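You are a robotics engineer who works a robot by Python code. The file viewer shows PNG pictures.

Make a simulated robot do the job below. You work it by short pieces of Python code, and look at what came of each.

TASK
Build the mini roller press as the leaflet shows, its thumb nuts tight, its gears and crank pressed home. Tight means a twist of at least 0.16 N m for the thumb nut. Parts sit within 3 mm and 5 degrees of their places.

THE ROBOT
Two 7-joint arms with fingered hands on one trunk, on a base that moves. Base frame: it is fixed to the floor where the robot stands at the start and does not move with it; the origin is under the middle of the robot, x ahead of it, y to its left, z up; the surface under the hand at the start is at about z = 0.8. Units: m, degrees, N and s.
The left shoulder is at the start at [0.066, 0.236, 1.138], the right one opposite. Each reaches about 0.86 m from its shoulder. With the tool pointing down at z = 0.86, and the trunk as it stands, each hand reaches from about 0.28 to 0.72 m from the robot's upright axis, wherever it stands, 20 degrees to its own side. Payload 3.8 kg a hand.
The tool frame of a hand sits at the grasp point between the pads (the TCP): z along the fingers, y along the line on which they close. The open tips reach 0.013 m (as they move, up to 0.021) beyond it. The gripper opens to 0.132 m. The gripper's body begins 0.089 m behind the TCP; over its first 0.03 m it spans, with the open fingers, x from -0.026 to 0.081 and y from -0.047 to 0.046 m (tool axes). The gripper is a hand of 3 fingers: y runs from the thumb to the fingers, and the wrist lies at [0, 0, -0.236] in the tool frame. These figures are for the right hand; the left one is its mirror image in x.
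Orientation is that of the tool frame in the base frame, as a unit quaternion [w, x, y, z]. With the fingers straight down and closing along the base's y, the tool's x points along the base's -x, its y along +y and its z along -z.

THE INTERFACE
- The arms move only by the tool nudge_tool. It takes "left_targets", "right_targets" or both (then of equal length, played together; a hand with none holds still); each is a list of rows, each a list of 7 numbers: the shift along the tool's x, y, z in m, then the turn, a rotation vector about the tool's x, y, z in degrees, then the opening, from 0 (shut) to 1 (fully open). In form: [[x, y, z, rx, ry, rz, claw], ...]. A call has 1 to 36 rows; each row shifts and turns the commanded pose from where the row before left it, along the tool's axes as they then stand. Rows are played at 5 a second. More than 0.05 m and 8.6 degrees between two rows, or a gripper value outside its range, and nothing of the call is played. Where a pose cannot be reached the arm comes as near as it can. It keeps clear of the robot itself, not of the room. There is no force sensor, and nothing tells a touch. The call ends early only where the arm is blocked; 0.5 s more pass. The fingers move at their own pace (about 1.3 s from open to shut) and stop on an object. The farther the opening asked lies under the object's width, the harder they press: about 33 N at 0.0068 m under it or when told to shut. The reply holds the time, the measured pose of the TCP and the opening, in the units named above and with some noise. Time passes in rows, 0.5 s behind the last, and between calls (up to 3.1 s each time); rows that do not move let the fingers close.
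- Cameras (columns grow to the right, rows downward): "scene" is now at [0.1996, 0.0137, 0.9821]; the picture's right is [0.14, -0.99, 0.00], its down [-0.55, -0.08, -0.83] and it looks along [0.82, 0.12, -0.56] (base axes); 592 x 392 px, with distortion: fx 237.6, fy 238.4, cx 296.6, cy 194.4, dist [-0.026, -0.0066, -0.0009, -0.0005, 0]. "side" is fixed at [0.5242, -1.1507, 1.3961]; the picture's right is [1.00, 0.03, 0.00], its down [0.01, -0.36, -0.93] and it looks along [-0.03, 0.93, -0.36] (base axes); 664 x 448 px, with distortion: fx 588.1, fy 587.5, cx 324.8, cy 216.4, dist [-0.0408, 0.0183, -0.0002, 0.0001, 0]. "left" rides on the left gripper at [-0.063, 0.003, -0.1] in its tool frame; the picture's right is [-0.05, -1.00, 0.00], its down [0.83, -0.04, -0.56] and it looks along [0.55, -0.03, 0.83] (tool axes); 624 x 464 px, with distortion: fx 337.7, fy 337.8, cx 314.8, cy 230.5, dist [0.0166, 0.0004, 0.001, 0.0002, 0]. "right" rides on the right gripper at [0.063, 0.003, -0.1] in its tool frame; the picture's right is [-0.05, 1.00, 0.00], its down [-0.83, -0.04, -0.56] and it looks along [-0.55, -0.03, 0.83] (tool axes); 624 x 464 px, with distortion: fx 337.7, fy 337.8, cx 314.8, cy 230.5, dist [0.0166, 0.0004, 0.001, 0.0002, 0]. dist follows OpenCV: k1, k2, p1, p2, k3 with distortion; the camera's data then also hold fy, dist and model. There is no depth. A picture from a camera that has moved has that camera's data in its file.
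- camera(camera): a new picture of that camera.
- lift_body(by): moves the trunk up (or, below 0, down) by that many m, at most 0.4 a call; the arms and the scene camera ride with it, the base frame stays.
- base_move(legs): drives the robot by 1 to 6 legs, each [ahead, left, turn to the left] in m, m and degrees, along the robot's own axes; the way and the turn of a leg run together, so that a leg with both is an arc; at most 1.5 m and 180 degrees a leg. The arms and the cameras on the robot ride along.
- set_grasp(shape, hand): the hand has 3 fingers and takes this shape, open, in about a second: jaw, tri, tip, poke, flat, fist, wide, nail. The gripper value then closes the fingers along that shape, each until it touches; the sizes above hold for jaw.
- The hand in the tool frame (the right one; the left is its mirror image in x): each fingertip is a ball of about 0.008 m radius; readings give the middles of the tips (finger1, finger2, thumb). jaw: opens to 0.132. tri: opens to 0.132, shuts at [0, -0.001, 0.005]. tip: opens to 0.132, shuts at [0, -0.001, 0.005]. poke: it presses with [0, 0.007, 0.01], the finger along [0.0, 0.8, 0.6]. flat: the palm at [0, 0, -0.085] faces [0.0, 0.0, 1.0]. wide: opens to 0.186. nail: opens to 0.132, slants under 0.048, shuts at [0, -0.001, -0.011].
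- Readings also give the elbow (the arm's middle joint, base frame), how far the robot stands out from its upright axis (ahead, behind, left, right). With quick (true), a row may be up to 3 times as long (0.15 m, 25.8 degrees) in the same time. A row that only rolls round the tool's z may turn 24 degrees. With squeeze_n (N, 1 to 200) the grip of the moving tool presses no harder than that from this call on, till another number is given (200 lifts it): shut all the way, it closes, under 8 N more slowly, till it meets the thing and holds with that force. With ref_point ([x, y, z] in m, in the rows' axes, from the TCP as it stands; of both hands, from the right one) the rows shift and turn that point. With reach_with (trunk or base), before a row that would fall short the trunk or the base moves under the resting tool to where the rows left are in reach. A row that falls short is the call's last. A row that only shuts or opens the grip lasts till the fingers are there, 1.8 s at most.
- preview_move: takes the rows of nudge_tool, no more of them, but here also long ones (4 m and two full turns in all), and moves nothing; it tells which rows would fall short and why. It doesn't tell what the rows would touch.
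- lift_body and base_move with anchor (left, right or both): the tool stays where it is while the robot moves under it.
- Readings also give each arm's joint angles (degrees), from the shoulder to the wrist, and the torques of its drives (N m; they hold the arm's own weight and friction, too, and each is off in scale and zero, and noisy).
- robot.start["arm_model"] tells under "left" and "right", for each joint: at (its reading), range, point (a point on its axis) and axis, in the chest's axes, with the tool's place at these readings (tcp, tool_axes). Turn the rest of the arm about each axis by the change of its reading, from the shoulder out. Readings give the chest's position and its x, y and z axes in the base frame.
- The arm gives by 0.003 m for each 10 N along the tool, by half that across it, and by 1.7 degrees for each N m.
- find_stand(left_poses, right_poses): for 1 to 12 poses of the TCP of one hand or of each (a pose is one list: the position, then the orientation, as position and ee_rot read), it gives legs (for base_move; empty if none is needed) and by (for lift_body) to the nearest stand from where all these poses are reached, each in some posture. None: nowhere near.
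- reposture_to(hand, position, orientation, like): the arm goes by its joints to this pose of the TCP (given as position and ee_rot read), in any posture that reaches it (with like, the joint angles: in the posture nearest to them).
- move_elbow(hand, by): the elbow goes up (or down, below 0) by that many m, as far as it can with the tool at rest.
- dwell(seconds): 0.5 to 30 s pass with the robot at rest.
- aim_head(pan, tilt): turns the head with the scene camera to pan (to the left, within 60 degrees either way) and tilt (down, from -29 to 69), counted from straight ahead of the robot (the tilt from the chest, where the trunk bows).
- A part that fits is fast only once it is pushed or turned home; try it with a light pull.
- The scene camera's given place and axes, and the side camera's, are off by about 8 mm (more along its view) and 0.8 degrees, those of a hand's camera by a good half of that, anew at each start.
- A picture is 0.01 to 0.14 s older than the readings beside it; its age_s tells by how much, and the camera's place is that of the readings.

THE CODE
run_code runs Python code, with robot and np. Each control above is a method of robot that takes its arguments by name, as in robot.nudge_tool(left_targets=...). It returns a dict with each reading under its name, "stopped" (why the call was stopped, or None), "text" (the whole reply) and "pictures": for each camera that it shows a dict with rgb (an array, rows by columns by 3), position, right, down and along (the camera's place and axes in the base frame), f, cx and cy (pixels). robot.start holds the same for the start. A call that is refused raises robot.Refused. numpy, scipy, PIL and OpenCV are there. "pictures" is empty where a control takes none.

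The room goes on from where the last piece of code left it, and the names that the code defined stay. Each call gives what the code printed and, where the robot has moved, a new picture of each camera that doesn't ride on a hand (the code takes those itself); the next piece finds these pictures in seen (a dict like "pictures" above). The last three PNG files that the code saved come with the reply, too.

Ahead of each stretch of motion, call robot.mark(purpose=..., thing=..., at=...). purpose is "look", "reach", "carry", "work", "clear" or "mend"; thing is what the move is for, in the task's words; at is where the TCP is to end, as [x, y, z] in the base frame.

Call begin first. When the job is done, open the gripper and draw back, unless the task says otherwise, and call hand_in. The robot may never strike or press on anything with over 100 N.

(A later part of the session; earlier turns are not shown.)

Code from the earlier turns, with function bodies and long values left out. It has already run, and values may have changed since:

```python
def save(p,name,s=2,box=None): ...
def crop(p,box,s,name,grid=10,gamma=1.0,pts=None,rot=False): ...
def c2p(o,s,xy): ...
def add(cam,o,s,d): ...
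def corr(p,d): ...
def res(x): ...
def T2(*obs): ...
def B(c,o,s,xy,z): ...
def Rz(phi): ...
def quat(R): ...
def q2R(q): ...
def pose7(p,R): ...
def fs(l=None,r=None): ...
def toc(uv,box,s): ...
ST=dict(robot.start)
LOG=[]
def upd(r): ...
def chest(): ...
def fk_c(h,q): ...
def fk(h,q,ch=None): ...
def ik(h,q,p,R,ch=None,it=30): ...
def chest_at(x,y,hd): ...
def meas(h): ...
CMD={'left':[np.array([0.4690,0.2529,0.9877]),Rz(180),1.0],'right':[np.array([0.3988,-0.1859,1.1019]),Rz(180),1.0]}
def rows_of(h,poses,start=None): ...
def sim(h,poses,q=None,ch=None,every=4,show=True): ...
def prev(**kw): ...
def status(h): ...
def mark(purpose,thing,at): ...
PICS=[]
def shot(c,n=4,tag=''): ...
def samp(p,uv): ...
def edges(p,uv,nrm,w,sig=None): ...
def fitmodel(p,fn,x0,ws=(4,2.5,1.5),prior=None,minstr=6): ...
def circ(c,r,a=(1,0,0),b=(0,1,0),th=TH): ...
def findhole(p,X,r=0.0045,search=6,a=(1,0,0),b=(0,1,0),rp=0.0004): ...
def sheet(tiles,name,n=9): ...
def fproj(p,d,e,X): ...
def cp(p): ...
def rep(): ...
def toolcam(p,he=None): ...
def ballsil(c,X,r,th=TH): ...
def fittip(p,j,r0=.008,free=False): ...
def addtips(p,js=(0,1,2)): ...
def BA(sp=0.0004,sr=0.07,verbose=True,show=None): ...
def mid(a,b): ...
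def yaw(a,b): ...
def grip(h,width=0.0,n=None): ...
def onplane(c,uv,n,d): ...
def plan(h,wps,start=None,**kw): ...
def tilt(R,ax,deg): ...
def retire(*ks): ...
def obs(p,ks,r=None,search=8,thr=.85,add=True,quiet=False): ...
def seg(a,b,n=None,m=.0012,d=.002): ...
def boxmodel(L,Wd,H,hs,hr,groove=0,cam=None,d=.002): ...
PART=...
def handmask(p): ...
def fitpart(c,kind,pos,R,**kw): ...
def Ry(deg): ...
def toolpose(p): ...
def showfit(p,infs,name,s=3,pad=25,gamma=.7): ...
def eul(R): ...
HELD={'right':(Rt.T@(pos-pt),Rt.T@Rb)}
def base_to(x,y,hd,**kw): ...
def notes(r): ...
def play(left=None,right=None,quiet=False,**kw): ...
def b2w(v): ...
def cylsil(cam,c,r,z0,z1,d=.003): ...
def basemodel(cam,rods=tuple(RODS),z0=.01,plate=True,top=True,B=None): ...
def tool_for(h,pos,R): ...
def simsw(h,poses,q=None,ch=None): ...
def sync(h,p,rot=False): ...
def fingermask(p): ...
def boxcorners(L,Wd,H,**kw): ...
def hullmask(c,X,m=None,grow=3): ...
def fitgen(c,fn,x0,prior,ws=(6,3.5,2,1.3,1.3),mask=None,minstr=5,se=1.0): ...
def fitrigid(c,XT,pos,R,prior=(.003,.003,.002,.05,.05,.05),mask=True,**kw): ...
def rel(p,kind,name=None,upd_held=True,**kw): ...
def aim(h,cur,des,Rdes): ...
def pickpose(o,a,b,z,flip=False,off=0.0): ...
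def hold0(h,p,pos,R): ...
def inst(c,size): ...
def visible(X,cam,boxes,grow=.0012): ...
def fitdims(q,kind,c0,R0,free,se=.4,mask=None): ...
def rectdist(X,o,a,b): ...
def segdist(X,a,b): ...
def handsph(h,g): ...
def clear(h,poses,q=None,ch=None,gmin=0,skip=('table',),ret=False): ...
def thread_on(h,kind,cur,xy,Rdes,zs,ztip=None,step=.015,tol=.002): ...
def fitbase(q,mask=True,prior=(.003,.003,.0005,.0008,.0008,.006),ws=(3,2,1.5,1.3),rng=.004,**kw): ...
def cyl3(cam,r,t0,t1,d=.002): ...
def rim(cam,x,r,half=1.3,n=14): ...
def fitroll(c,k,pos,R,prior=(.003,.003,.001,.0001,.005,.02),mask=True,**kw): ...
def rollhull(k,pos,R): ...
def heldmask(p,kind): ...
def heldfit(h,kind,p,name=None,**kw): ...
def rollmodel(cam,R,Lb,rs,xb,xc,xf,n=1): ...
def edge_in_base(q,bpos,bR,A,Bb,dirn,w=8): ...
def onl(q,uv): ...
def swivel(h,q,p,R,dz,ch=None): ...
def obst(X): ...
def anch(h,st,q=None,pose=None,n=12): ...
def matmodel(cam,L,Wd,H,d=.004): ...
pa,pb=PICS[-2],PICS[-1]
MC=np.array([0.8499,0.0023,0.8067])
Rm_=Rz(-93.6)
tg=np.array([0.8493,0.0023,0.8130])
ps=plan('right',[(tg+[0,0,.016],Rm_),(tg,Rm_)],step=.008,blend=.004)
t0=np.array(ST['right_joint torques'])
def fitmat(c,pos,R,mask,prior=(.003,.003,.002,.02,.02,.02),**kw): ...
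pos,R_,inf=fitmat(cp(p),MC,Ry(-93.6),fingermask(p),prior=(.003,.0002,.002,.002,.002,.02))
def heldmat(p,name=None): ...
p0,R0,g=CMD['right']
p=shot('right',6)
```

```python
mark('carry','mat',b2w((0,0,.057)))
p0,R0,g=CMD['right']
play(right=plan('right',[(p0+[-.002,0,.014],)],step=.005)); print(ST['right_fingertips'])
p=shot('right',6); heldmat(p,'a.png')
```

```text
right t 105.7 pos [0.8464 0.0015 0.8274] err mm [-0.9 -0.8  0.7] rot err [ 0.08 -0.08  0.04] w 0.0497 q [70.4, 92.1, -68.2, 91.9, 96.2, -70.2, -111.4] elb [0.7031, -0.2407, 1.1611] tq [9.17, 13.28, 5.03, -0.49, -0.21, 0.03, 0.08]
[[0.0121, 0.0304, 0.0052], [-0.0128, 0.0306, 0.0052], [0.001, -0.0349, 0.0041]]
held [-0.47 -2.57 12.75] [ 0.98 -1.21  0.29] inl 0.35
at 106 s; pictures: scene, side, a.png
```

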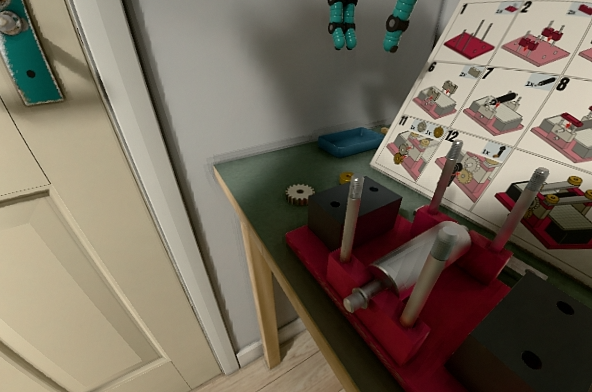

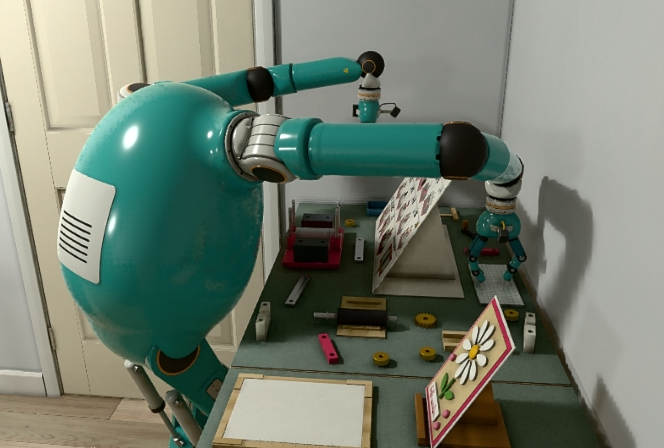

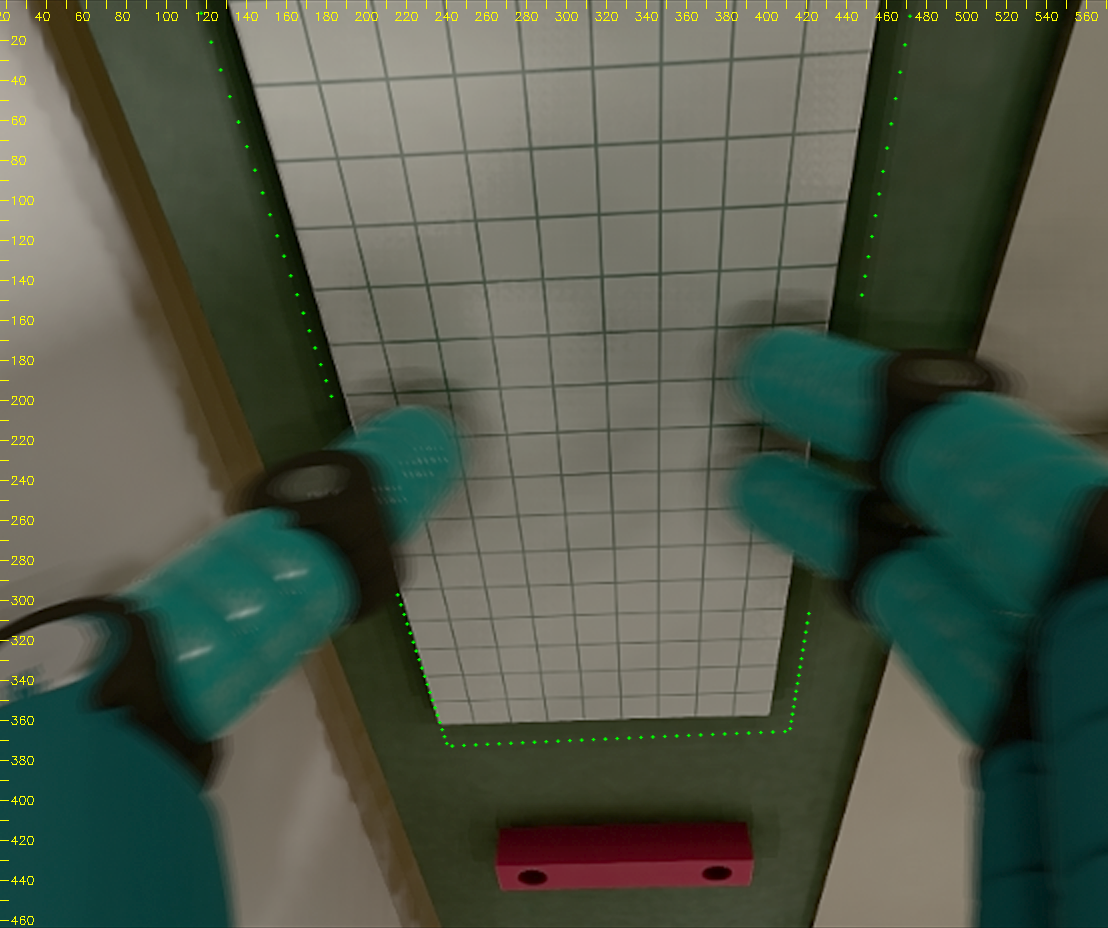

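```python
mark('mend','mat',(0.850,0.002,0.812))
grip('right',0.096); p=shot('right',6)
q=cp(p); pos,R_,inf=fitmat(q,MC,Ry(-93.6),fingermask(p),prior=(.004,.004,.002,.002,.002,.02),ws=(12,8,5,3,2,1.3)); print(pos,eul(R_),inf['inl'],toolpose(p)[0],CMD['right'][0]); showfit(q,[inf],'a.png',2,pad=100)
obs(p,['k2N','k2F'],add=False)
crop(p,(440,140,624,300),7,'b.png',gamma=.5)
```

```text
width 0.0943 tips [[0.0116, 0.0546, 0.0054], [-0.012, 0.0551, 0.0047], [-0.0003, -0.0569, 0.0042]]
[0.8505 0.0031 0.8058] [-93.53  -0.02   0.  ] 1.0 [0.8459 0.002  0.8267] [0.8473 0.0023 0.8267]
70 k2N dpx [ 2.  -0.8] dmm [-1.3 -0.9] r 4.54 inl 1.00
70 k2F dpx [ 2.1 -0.9] dmm [-1.5 -1. ] r 4.53 inl 1.00
at 107 s; pictures: scene, side, a.png, b.png
```

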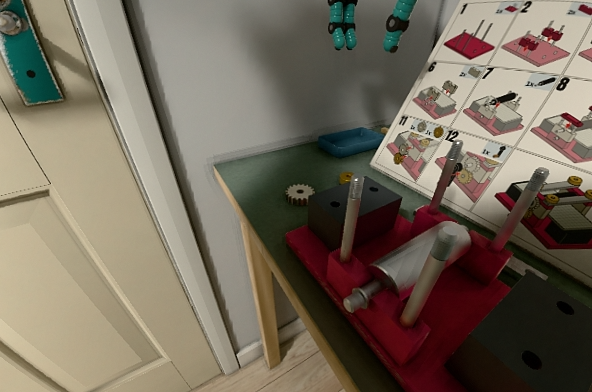

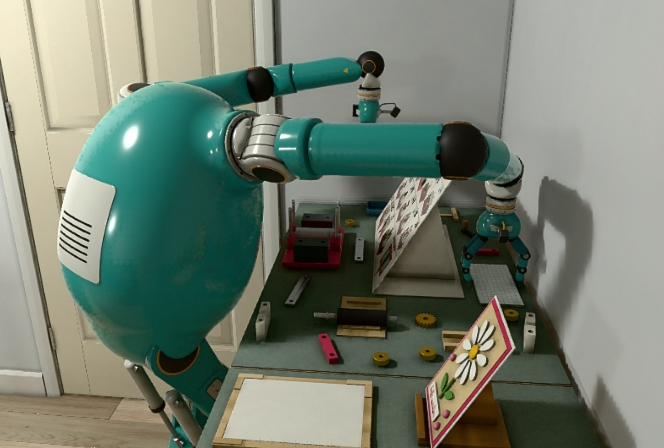

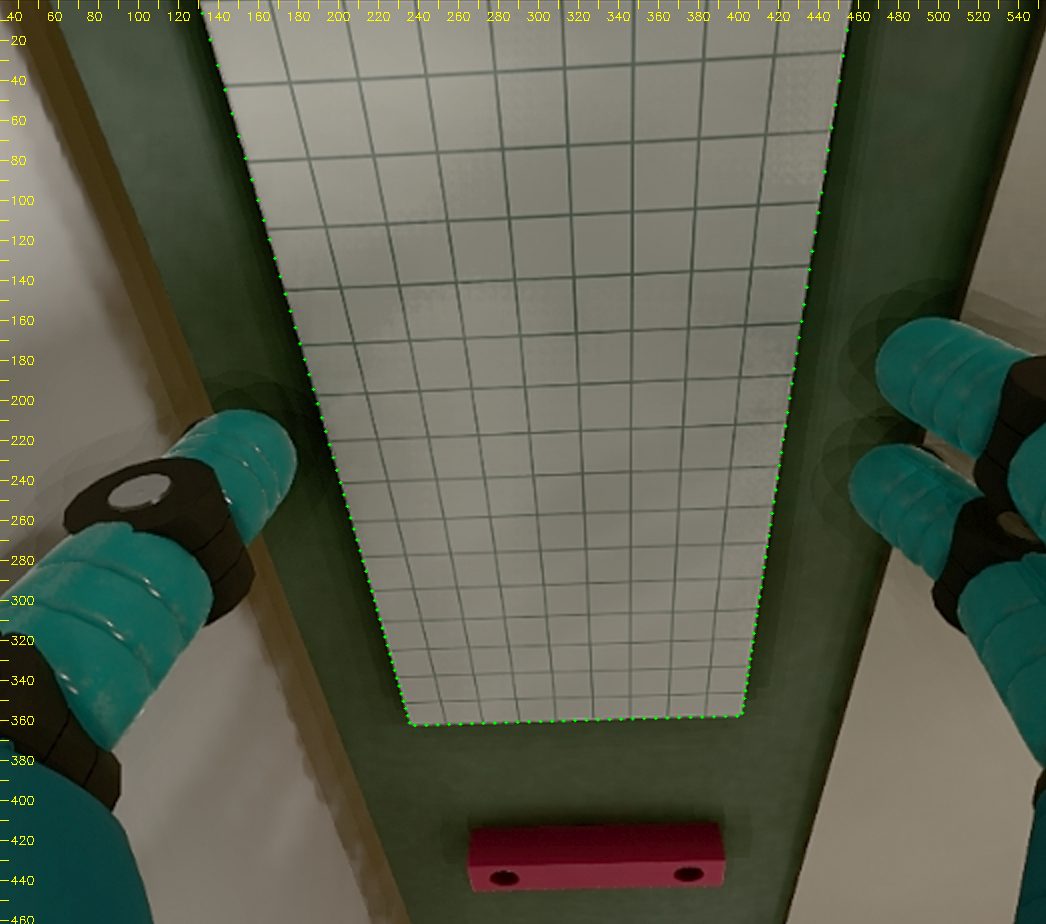

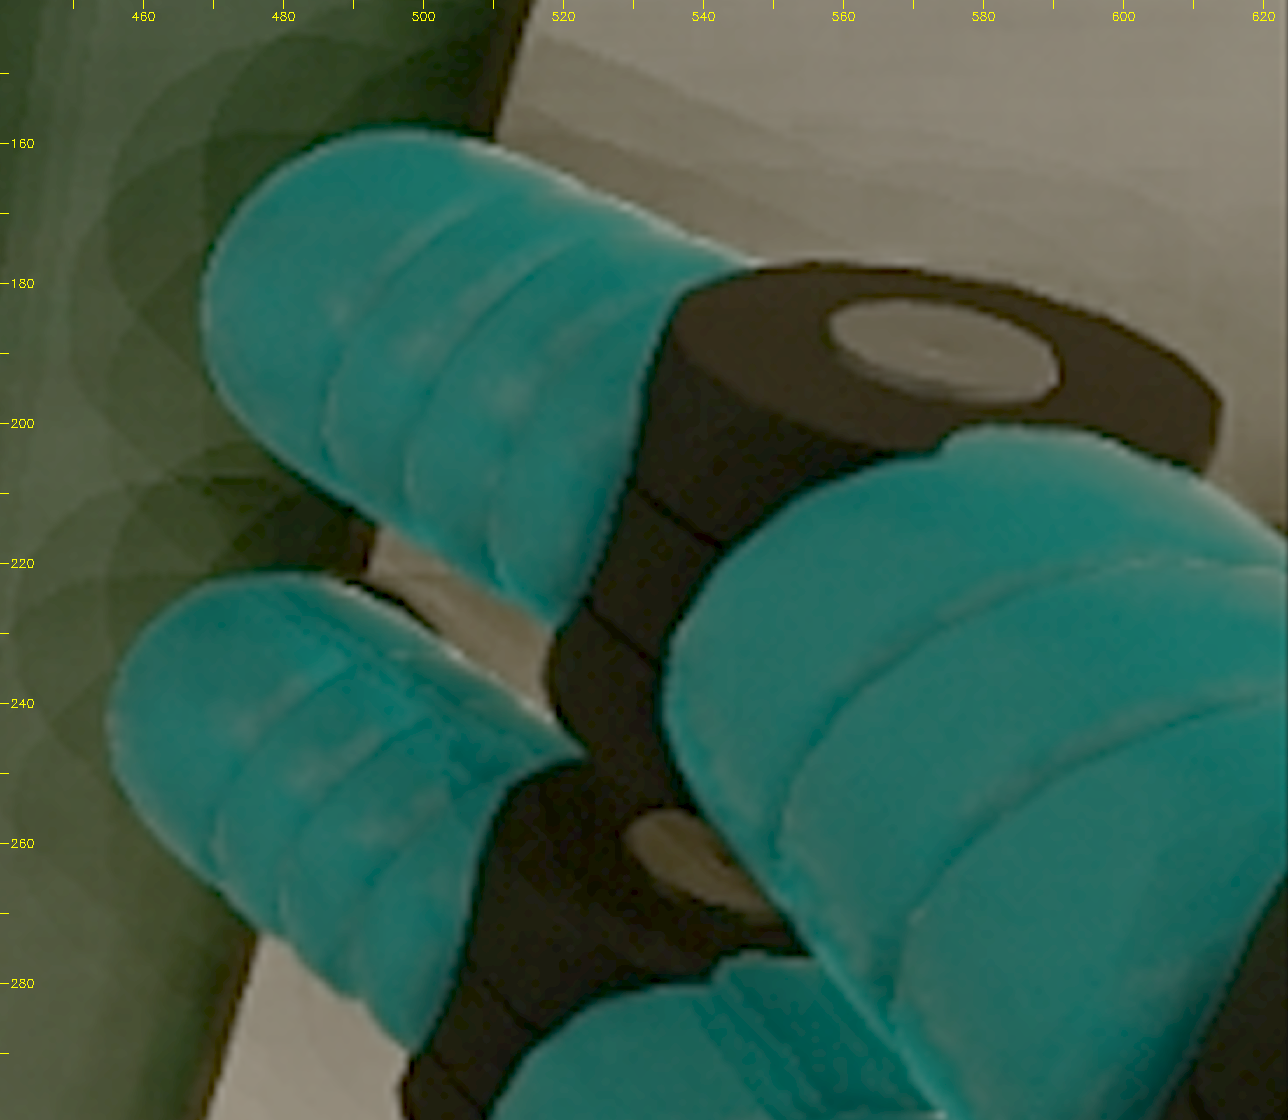

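```python
import inspect
status('right'); status('left')
print(CMD['right'][0], eul(CMD['right'][1]), CMD['right'][2])
p=shot('right',3)
save(p,'r.png',2)
```

```text
right t 107.2 pos [0.8464 0.0015 0.8271] err mm [-0.9 -0.8  0.4] rot err [ 0.08 -0.08  0.04] w 0.0943 q [70.4, 92.1, -68.2, 91.9, 96.2, -70.2, -111.4] elb [0.7031, -0.2407, 1.1611] tq [9.22, 13.13, 4.92, -0.39, -0.25, 0.01, 0.08]
left t 107.2 pos [0.5795 0.3852 0.991 ] err mm [-0.5  0.2  1. ] rot err [0.12 0.23 0.11] w 0.0656 q [112.1, 22.6, -64.2, 56.3, -92.7, 101.3, -83.5] elb [0.2894, 0.4039, 1.1722] tq [17.74, 6.34, 5.71, 0.67, -0.09, 0.04, -0.24]
[0.8473 0.0023 0.8267] [-93.6   0.  180. ] 0.7272727272727273
at 107 s; pictures: r.png
```

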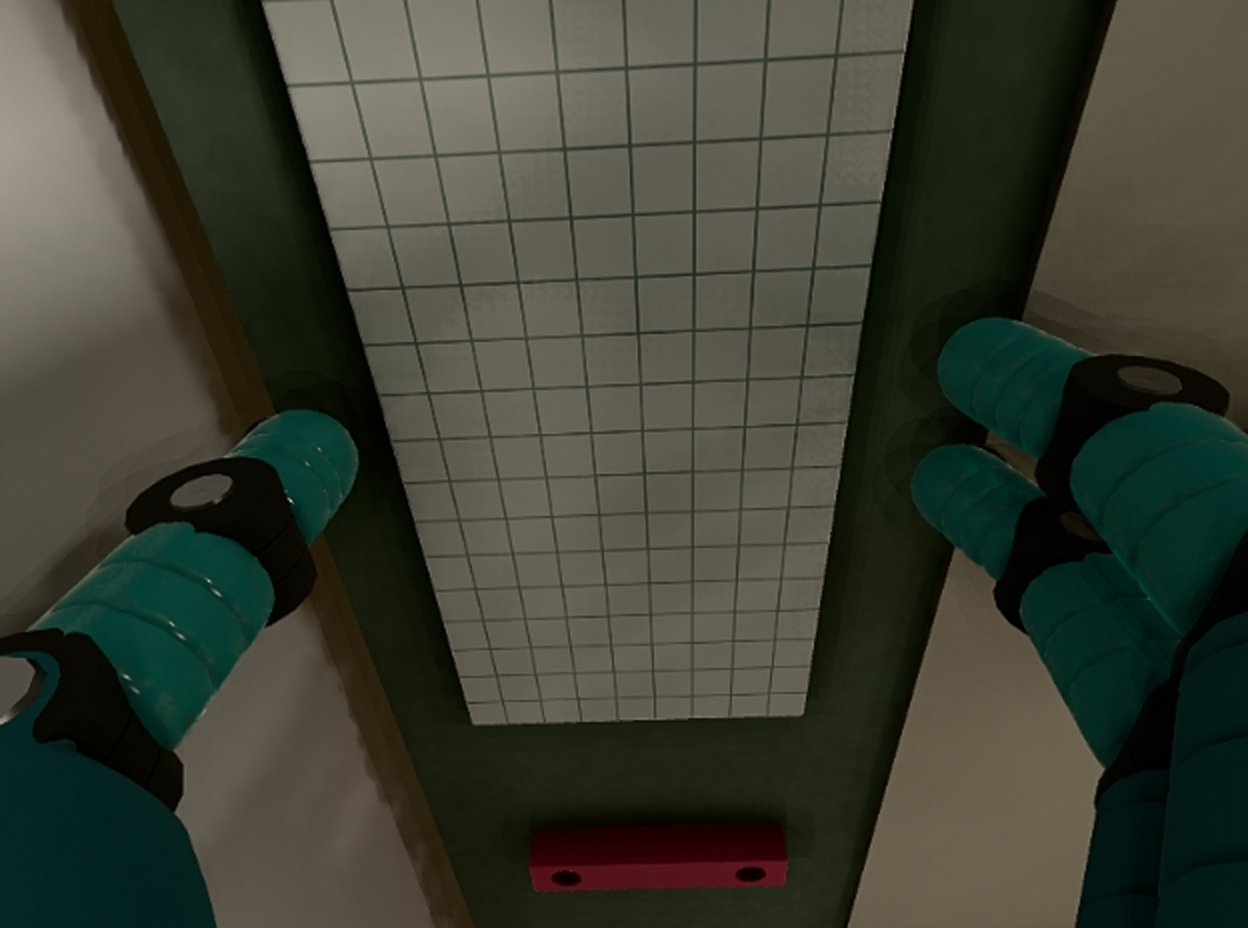

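```python
p0,R0,g0=CMD['right']
tgt=p0+np.array([0.0035,0.001,0]); tgt[2]=0.808
mark('mend','mat',tgt)
ps=plan('right',[(np.array([tgt[0],tgt[1],0.820]),R0),(tgt,R0)],step=0.006)
clear('right',ps)
play(right=ps)
r=grip('right',0.0,15)
play(right=[tuple(CMD['right'])]*2)
p=shot('right',2)
pt,Rt=toolpose(p); print(pt)
HELD['right']=(Rt.T@(np.array([0.849,0.003,0.8067])-pt),Rt.T@Ry(-93.5))
heldmat(p,'m.png')
print(ST['right_fingertips'])
```

```text
right n 6 ikerr 0.0000 q end [  69.   90.  -69.   89.   95.  -68. -112.] elbow [ 0.703 -0.234  1.151] {'hand-prop': (15, 5), 'hand-backwall': (2, 3), 'arm-leaflet': (23, 5), 'arm-backwall': (35, 5)}
right t 108.7 pos [0.851  0.0014 0.8141] err mm [ 0.2 -1.9  6.1] rot err [0.09 0.4  0.2 ] w 0.0946 q [69.3, 90.4, -68.4, 89.5, 96.1, -69.2, -112.7] elb [0.7052, -0.2372, 1.1541] tq [5.92, 7.54, 2.13, 1.31, 0.01, 0.56, 0.15]
width 0.0915 tips [[0.0112, 0.0544, 0.0047], [-0.0111, 0.0543, 0.0046], [0.0001, -0.0572, 0.0036]]
right t 110.3 pos [0.8496 0.0037 0.8134] err mm [-1.2  0.4  5.4] rot err [0.08 0.08 0.11] w 0.0856 q [69.3, 90.5, -68.3, 89.9, 95.8, -69.1, -112.3] elb [0.7052, -0.2372, 1.1541] tq [5.55, 8.87, 1.67, -0.52, -0.47, 0.3, 0.08]
[0.8501 0.004  0.814 ]
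held [0.18 0.15 8.35] [-0.13 -0.09  0.02] inl 1.00
[[0.0123, 0.0506, 0.0053], [-0.0117, 0.0481, 0.005], [-0.0001, -0.0478, 0.0048]]
at 110 s; pictures: scene, side, m.png
```

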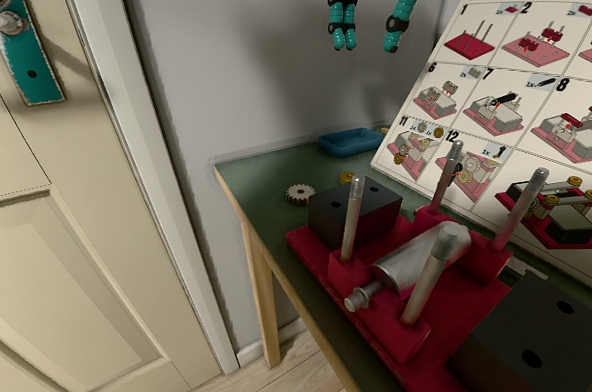

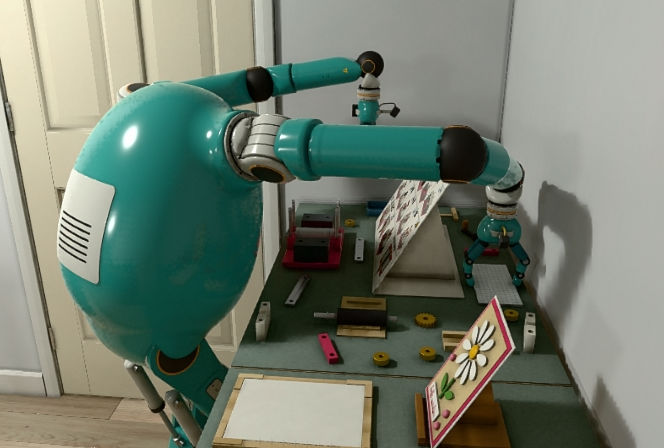

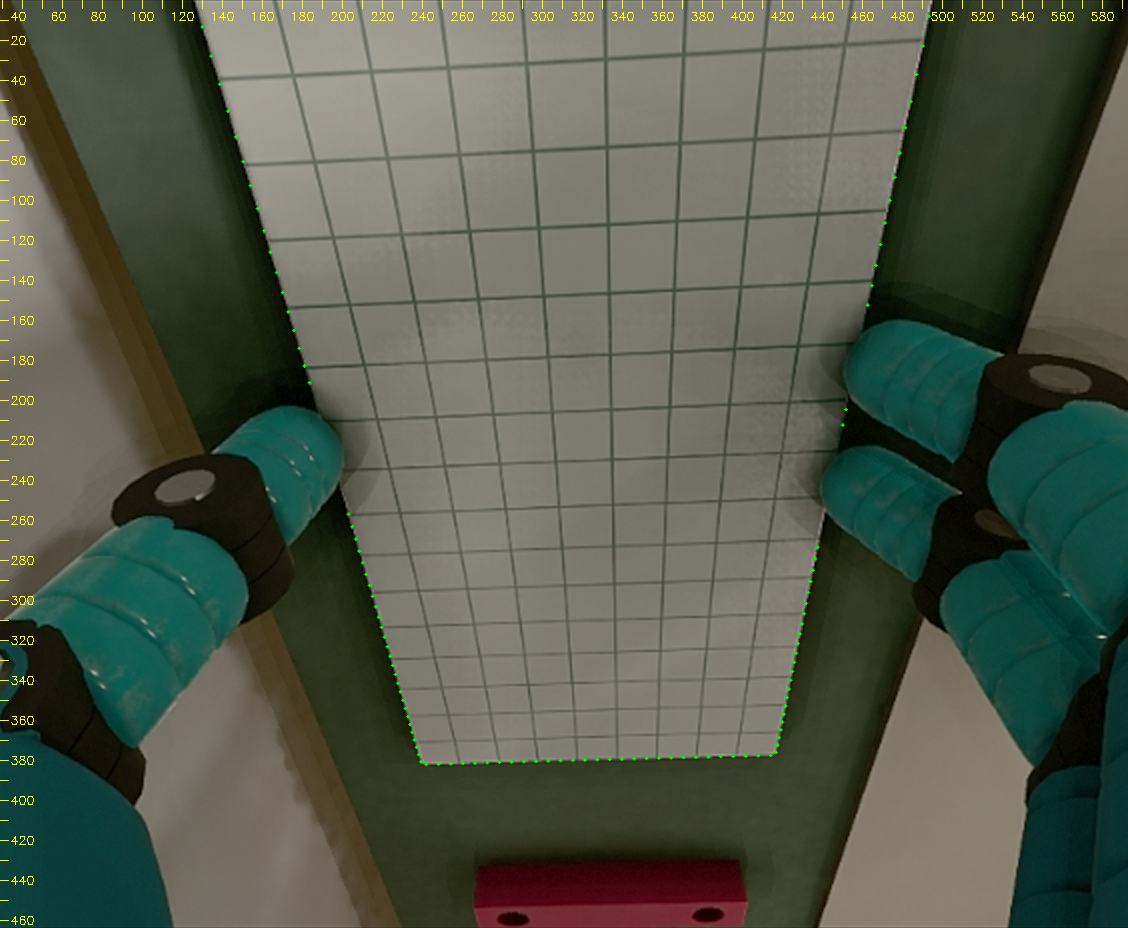

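```python
p0,R0,g0=CMD['right']
u=R0[:,0]; base=np.array([p0[0],p0[1],0.8135])
ps=[(base+[0,0,-0.002],R0,0.),(base+[0,0,-0.0005],R0,0.)]
play(right=ps,squeeze_n=5)
print(ST['right_fingertips'])
p=shot('right'); heldmat(p,'m.png')
```

```text
right t 111.0 pos [0.8497 0.0036 0.8132] err mm [-1.1  0.3  0.2] rot err [-0.07  0.25  0.11] w 0.082 q [69.4, 90.6, -68.3, 90.0, 95.8, -69.2, -112.2] elb [0.7052, -0.2372, 1.1541] tq [8.57, 13.87, 4.43, -0.81, -0.53, 0.11, 0.06]
[[0.0123, 0.0506, 0.0053], [-0.0125, 0.0503, 0.0046], [-0.0008, -0.0508, 0.0041]]
held [ 0.09 -0.2   8.03] [-0.11 -0.01  0.18] inl 1.00
at 111 s; pictures: scene, side, m.png
```

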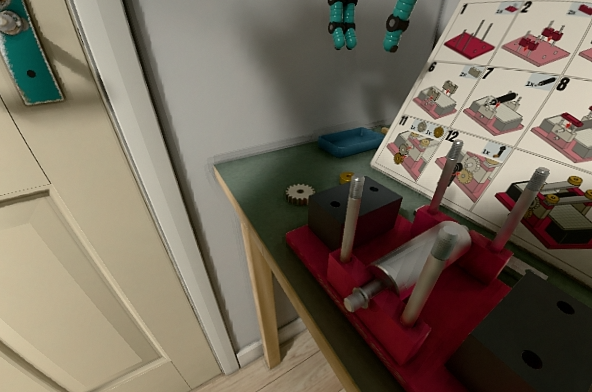

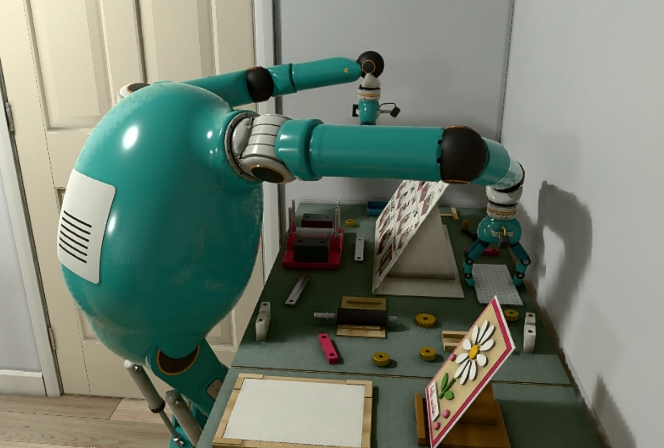

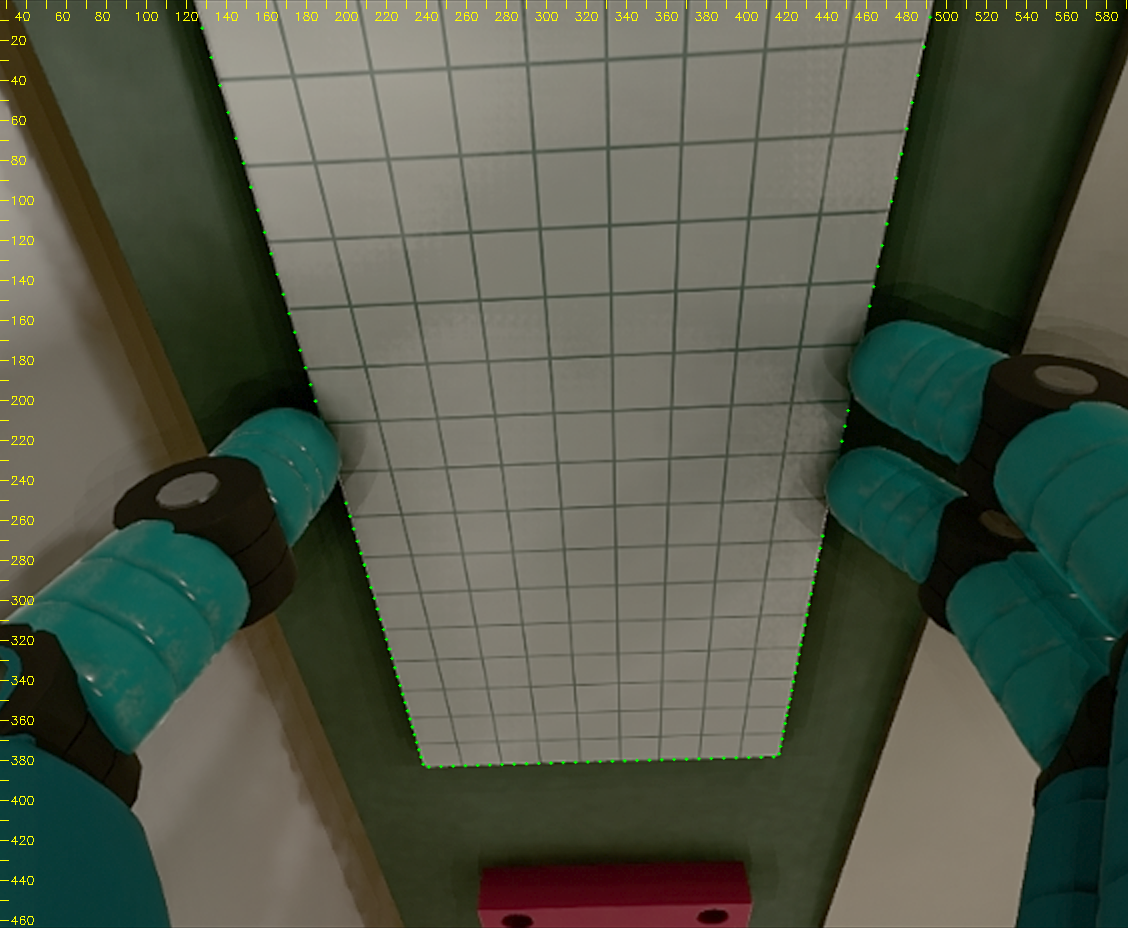

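```python
p0,R0,g0=CMD['right']
u=R0[:,0]; b=p0.copy()
ps=[(b+[0,0,.006],R0,0.),(b+u*.003+[-.001,0,.013],R0,0.),(b+u*.015+[-.002,0,.019],R0,0.),(b+u*.032+[-.003,0,.021],R0,0.),(b+u*.050+[-.003,0,.021],R0,0.),(b+u*.062+[-.003,0,.021],R0,0.)]
clear('right',ps,gmin=.085/.132)
play(right=ps)
print(ST['right_fingertips'])
p=shot('right'); heldmat(p,'m.png')
```

```text
right n 6 ikerr 0.0002 q end [  65.  101.  -69.   96.  100.  -65. -117.] elbow [ 0.68  -0.278  1.19 ] {'hand-prop': (21, 0), 'hand-backwall': (4, 0), 'arm-leaflet': (26, 0), 'arm-backwall': (35, 0)}
right t 112.7 pos [ 0.8426 -0.06    0.8354] err mm [-1.3 -1.4  1.4] rot err [0.   0.   0.11] w 0.0461 q [64.5, 101.7, -67.8, 96.9, 100.4, -65.3, -116.8] elb [0.6805, -0.2793, 1.19] tq [7.39, 13.69, 4.44, -1.6, -0.25, -0.07, 0.08]
[[0.0122, 0.0296, 0.0046], [-0.0122, 0.0298, 0.0053], [0.0006, -0.0335, 0.004]]
held [-0.01  1.44  8.3 ] [-0.83  0.23 -0.26] inl 0.52
at 113 s; pictures: scene, side, m.png
```

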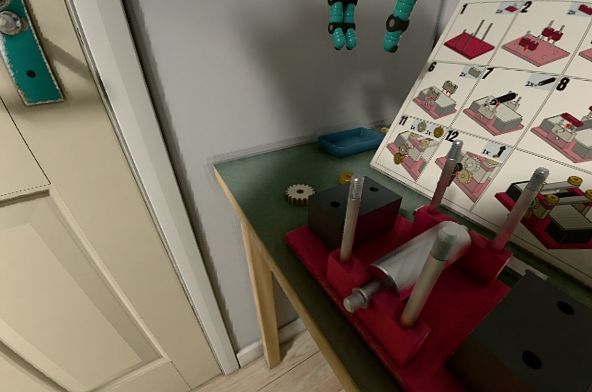

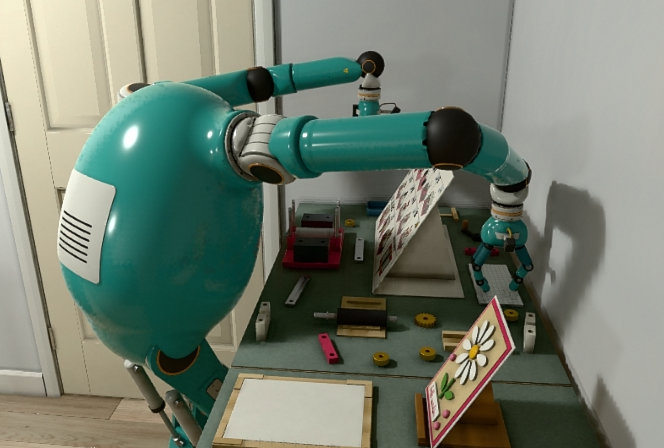

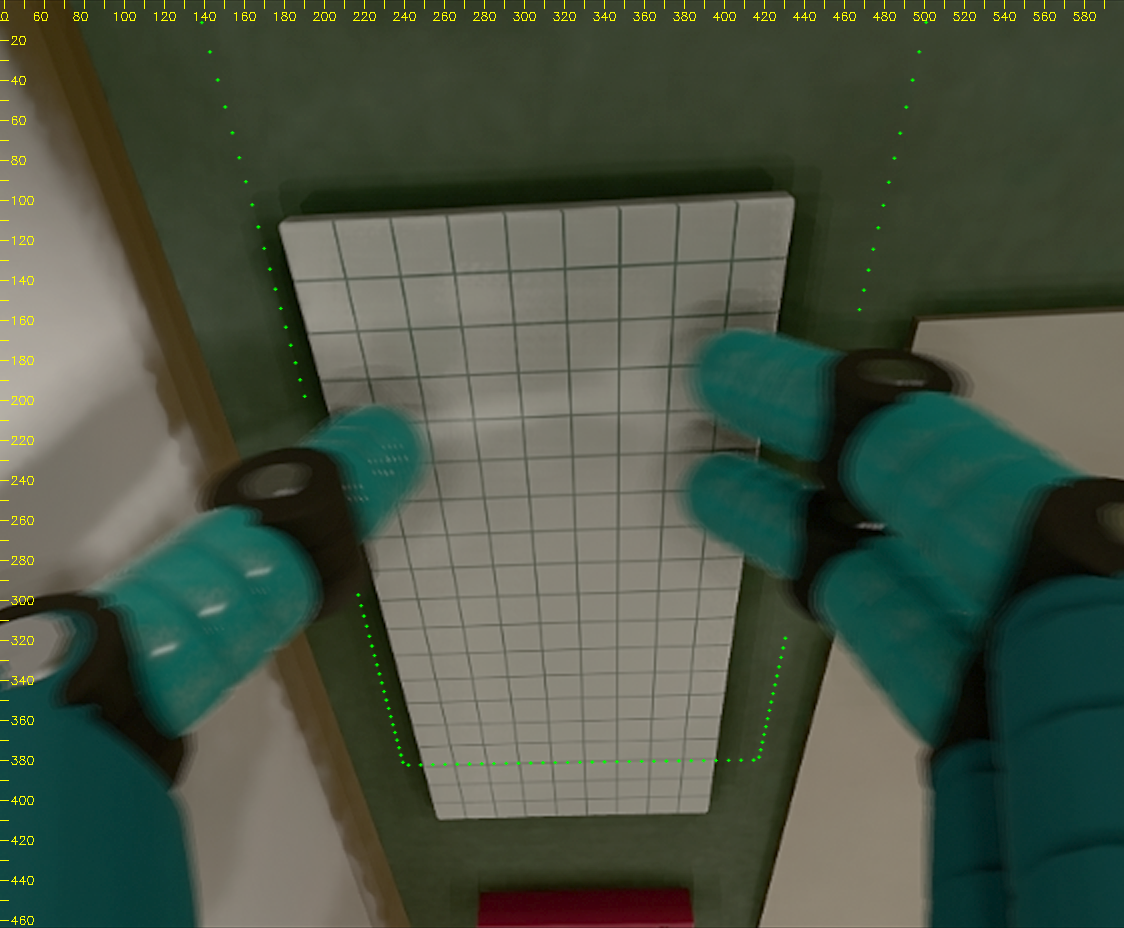

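```python
p=shot('right',3); q=cp(p)
pos,R,inf=fitrigid(q,matmodel(np.zeros(3),.19,.088,.006,d=.003),np.array([0.8505,0.0031,0.8058]),Ry(-93.5),prior=(.01,.01,.003,.01,.01,.05),mask=fingermask(p),ws=(12,8,5,3,2,1.3))
print(pos,eul(R),inf['inl'])
showfit(q,[inf],'m.png',2,pad=60)
crop(p,(170,80,290,140),10,'c1.png',gamma=0.7)
crop(p,(340,80,460,140),10,'c2.png',gamma=0.7)
```

```text
[0.8505 0.002  0.8073] [-93.59   0.29  -0.06] 0.9776119402985075
at 114 s; pictures: m.png, c1.png, c2.png
```

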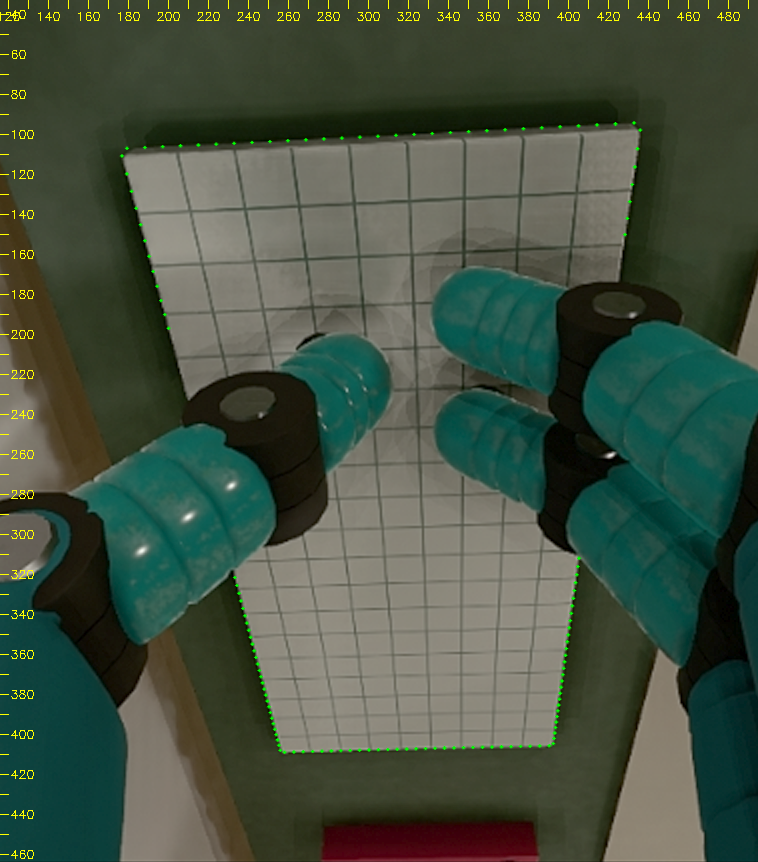

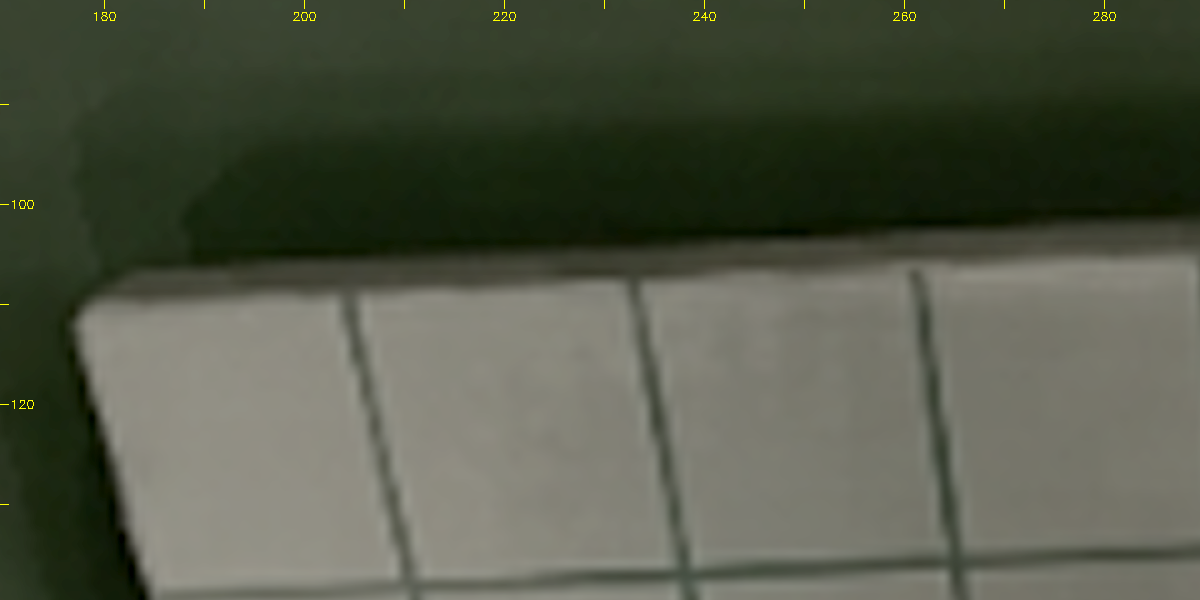

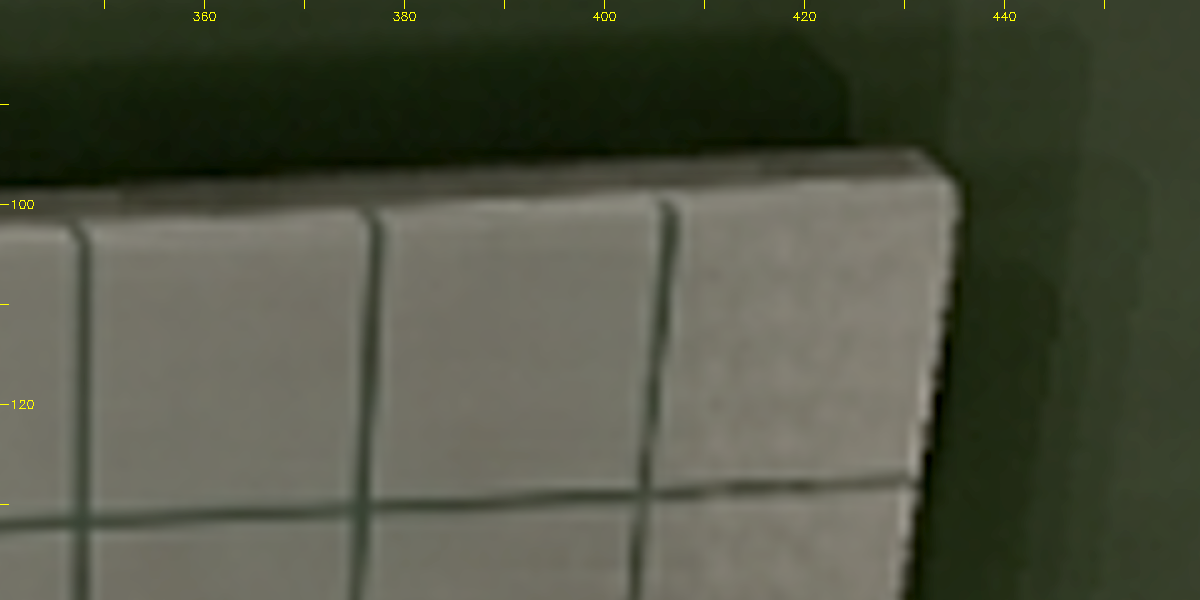

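```python
for i in range(64,len(PICS)):
    p=PICS[i]
    try:
        pt,Rt=toolpose(p)
    except Exception as e: pt=None
    print(i,p['cam'],pt,{k:(np.round(v,4) if not isinstance(v,(str,dict)) else v) for k,v in p.items() if k in('t','time','age_s','width','w','tips')})
print(PICS[-1].keys())
print(type(LOG),len(LOG)); 
for l in LOG[-12:]:
    print({k:l[k] for k in l if k in('time','right_width','right_position','right_fingertips','right_ee_pos')} if isinstance(l,dict) else l)
p=PICS[-1]
crop(p,(240,150,420,290),7,'c1.png',gamma=0.6)
```

```text
64 right [ 0.8304 -0.1158  0.8875] {'age_s': np.float64(0.033), 't': np.float64(98.9), 'tips': array([[ 0.0117,  0.0565,  0.0051],
       [-0.0117,  0.0549,  0.0052],
       [ 0.0005, -0.0563,  0.0038]])}
65 right [0.8441 0.0048 0.8445] {'age_s': np.float64(0.015), 't': np.float64(100.4), 'tips': array([[ 0.0117,  0.0565,  0.0051],
       [-0.0117,  0.0549,  0.0052],
       [ 0.0005, -0.0563,  0.0038]])}
66 right [0.8493 0.0013 0.8142] {'age_s': np.float64(0.047), 't': np.float64(102.0), 'tips': array([[ 0.0117,  0.0565,  0.0051],
       [-0.0117,  0.0549,  0.0052],
       [ 0.0005, -0.0563,  0.0038]])}
67 right [0.846  0.0019 0.8135] {'age_s': np.float64(0.046), 't': np.float64(103.2), 'tips': array([[ 0.0127,  0.0499,  0.0055],
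       [-0.0118,  0.0499,  0.0059],
       [ 0.0002, -0.0562,  0.0037]])}
68 right [0.848  0.0018 0.8151] {'age_s': np.float64(0.046), 't': np.float64(104.2), 'tips': array([[ 0.0121,  0.047 ,  0.0052],
       [-0.0121,  0.0463,  0.0061],
       [-0.0001, -0.0531,  0.0041]])}
69 right [0.846  0.002  0.8269] {'age_s': np.float64(0.024), 't': np.float64(105.7), 'tips': array([[ 0.0121,  0.0304,  0.0052],
       [-0.0128,  0.0306,  0.0052],
       [ 0.001 , -0.0349,  0.0041]])}
70 right [0.8459 0.002  0.8267] {'age_s': np.float64(0.02), 't': np.float64(107.2), 'tips': array([[ 0.0116,  0.0546,  0.0054],
       [-0.012 ,  0.0551,  0.0047],
       [-0.0003, -0.0569,  0.0042]])}
71 right [0.8459 0.002  0.8267] {'age_s': np.float64(0.02), 't': np.float64(107.2), 'tips': array([[ 0.0116,  0.0546,  0.0054],
       [-0.012 ,  0.0551,  0.0047],
       [-0.0003, -0.0569,  0.0042]])}
72 right [0.8501 0.004  0.814 ] {'age_s': np.float64(0.041), 't': np.float64(110.3), 'tips': array([[ 0.0123,  0.0506,  0.0053],
       [-0.0117,  0.0481,  0.005 ],
       [-0.0001, -0.0478,  0.0048]])}
73 right [0.8503 0.0038 0.8138] {'age_s': np.float64(0.04), 't': np.float64(111.0), 'tips': array([[ 0.0123,  0.0506,  0.0053],
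       [-0.0125,  0.0503,  0.0046],
       [-0.0008, -0.0508,  0.0041]])}
74 right [ 0.8432 -0.0591  0.8359] {'age_s': np.float64(0.018), 't': np.float64(112.7), 'tips': array([[ 0.0122,  0.0296,  0.0046],
       [-0.0122,  0.0298,  0.0053],
       [ 0.0006, -0.0335,  0.004 ]])}
75 right [ 0.8432 -0.0589  0.8359] {'age_s': np.float64(0.024), 't': np.float64(112.7), 'tips': array([[ 0.0122,  0.0296,  0.0046],
       [-0.0122,  0.0298,  0.0053],
       [ 0.0006, -0.0335,  0.004 ]])}
dict_keys(['position', 'right', 'down', 'along', 'f', 'cx', 'cy', 'fy', 'dist', 'model', 'age_s', 'rgb', 'spread', 'cam', 'tag', 't', 'tcp', 'cmd', 'tips', 'base', 'id', 'fm'])
<class 'list'> 67
{'time': 100.4, 'right_position': [0.8441, 0.0048, 0.8422], 'right_width': 0.0942, 'right_fingertips': [[0.0117, 0.0565, 0.0051], [-0.0117, 0.0549, 0.0052], [0.0005, -0.0563, 0.0038]]}
{'time': 102.0, 'right_position': [0.8479, 0.0009, 0.8144], 'right_width': 0.0943, 'right_fingertips': [[0.0117, 0.0565, 0.0051], [-0.0117, 0.0549, 0.0052], [0.0005, -0.0563, 0.0038]]}
{'time': 102.3, 'right_position': [0.8481, 0.001, 0.8142], 'right_width': 0.0942, 'right_fingertips': [[0.0117, 0.0565, 0.0051], [-0.0117, 0.0549, 0.0052], [0.0005, -0.0563, 0.0038]]}
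{'time': 103.2, 'right_position': [0.8469, 0.0016, 0.8131], 'right_width': 0.0853, 'right_fingertips': [[0.0127, 0.0499, 0.0055], [-0.0118, 0.0499, 0.0059], [0.0002, -0.0562, 0.0037]]}
{'time': 104.2, 'right_position': [0.8498, 0.001, 0.8133], 'right_width': 0.0797, 'right_fingertips': [[0.0121, 0.047, 0.0052], [-0.0121, 0.0463, 0.0061], [-0.0001, -0.0531, 0.0041]]}
{'time': 105.7, 'right_position': [0.8464, 0.0015, 0.8274], 'right_width': 0.0497, 'right_fingertips': [[0.0121, 0.0304, 0.0052], [-0.0128, 0.0306, 0.0052], [0.001, -0.0349, 0.0041]]}
{'time': 107.2, 'right_position': [0.8464, 0.0015, 0.8271], 'right_width': 0.0943, 'right_fingertips': [[0.0116, 0.0546, 0.0054], [-0.012, 0.0551, 0.0047], [-0.0003, -0.0569, 0.0042]]}
{'time': 108.7, 'right_position': [0.851, 0.0014, 0.8141], 'right_width': 0.0946, 'right_fingertips': [[0.0122, 0.0559, 0.0044], [-0.0121, 0.0555, 0.0052], [-0.0003, -0.0569, 0.0042]]}
{'time': 109.4, 'right_position': [0.8492, 0.0024, 0.8114], 'right_width': 0.0915, 'right_fingertips': [[0.0112, 0.0544, 0.0047], [-0.0111, 0.0543, 0.0046], [0.0001, -0.0572, 0.0036]]}
{'time': 110.3, 'right_position': [0.8496, 0.0037, 0.8134], 'right_width': 0.0856, 'right_fingertips': [[0.0123, 0.0506, 0.0053], [-0.0117, 0.0481, 0.005], [-0.0001, -0.0478, 0.0048]]}
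{'time': 111.0, 'right_position': [0.8497, 0.0036, 0.8132], 'right_width': 0.082, 'right_fingertips': [[0.0123, 0.0506, 0.0053], [-0.0125, 0.0503, 0.0046], [-0.0008, -0.0508, 0.0041]]}
{'time': 112.7, 'right_position': [0.8426, -0.06, 0.8354], 'right_width': 0.0461, 'right_fingertips': [[0.0122, 0.0296, 0.0046], [-0.0122, 0.0298, 0.0053], [0.0006, -0.0335, 0.004]]}
at 114 s; pictures: c1.png
```

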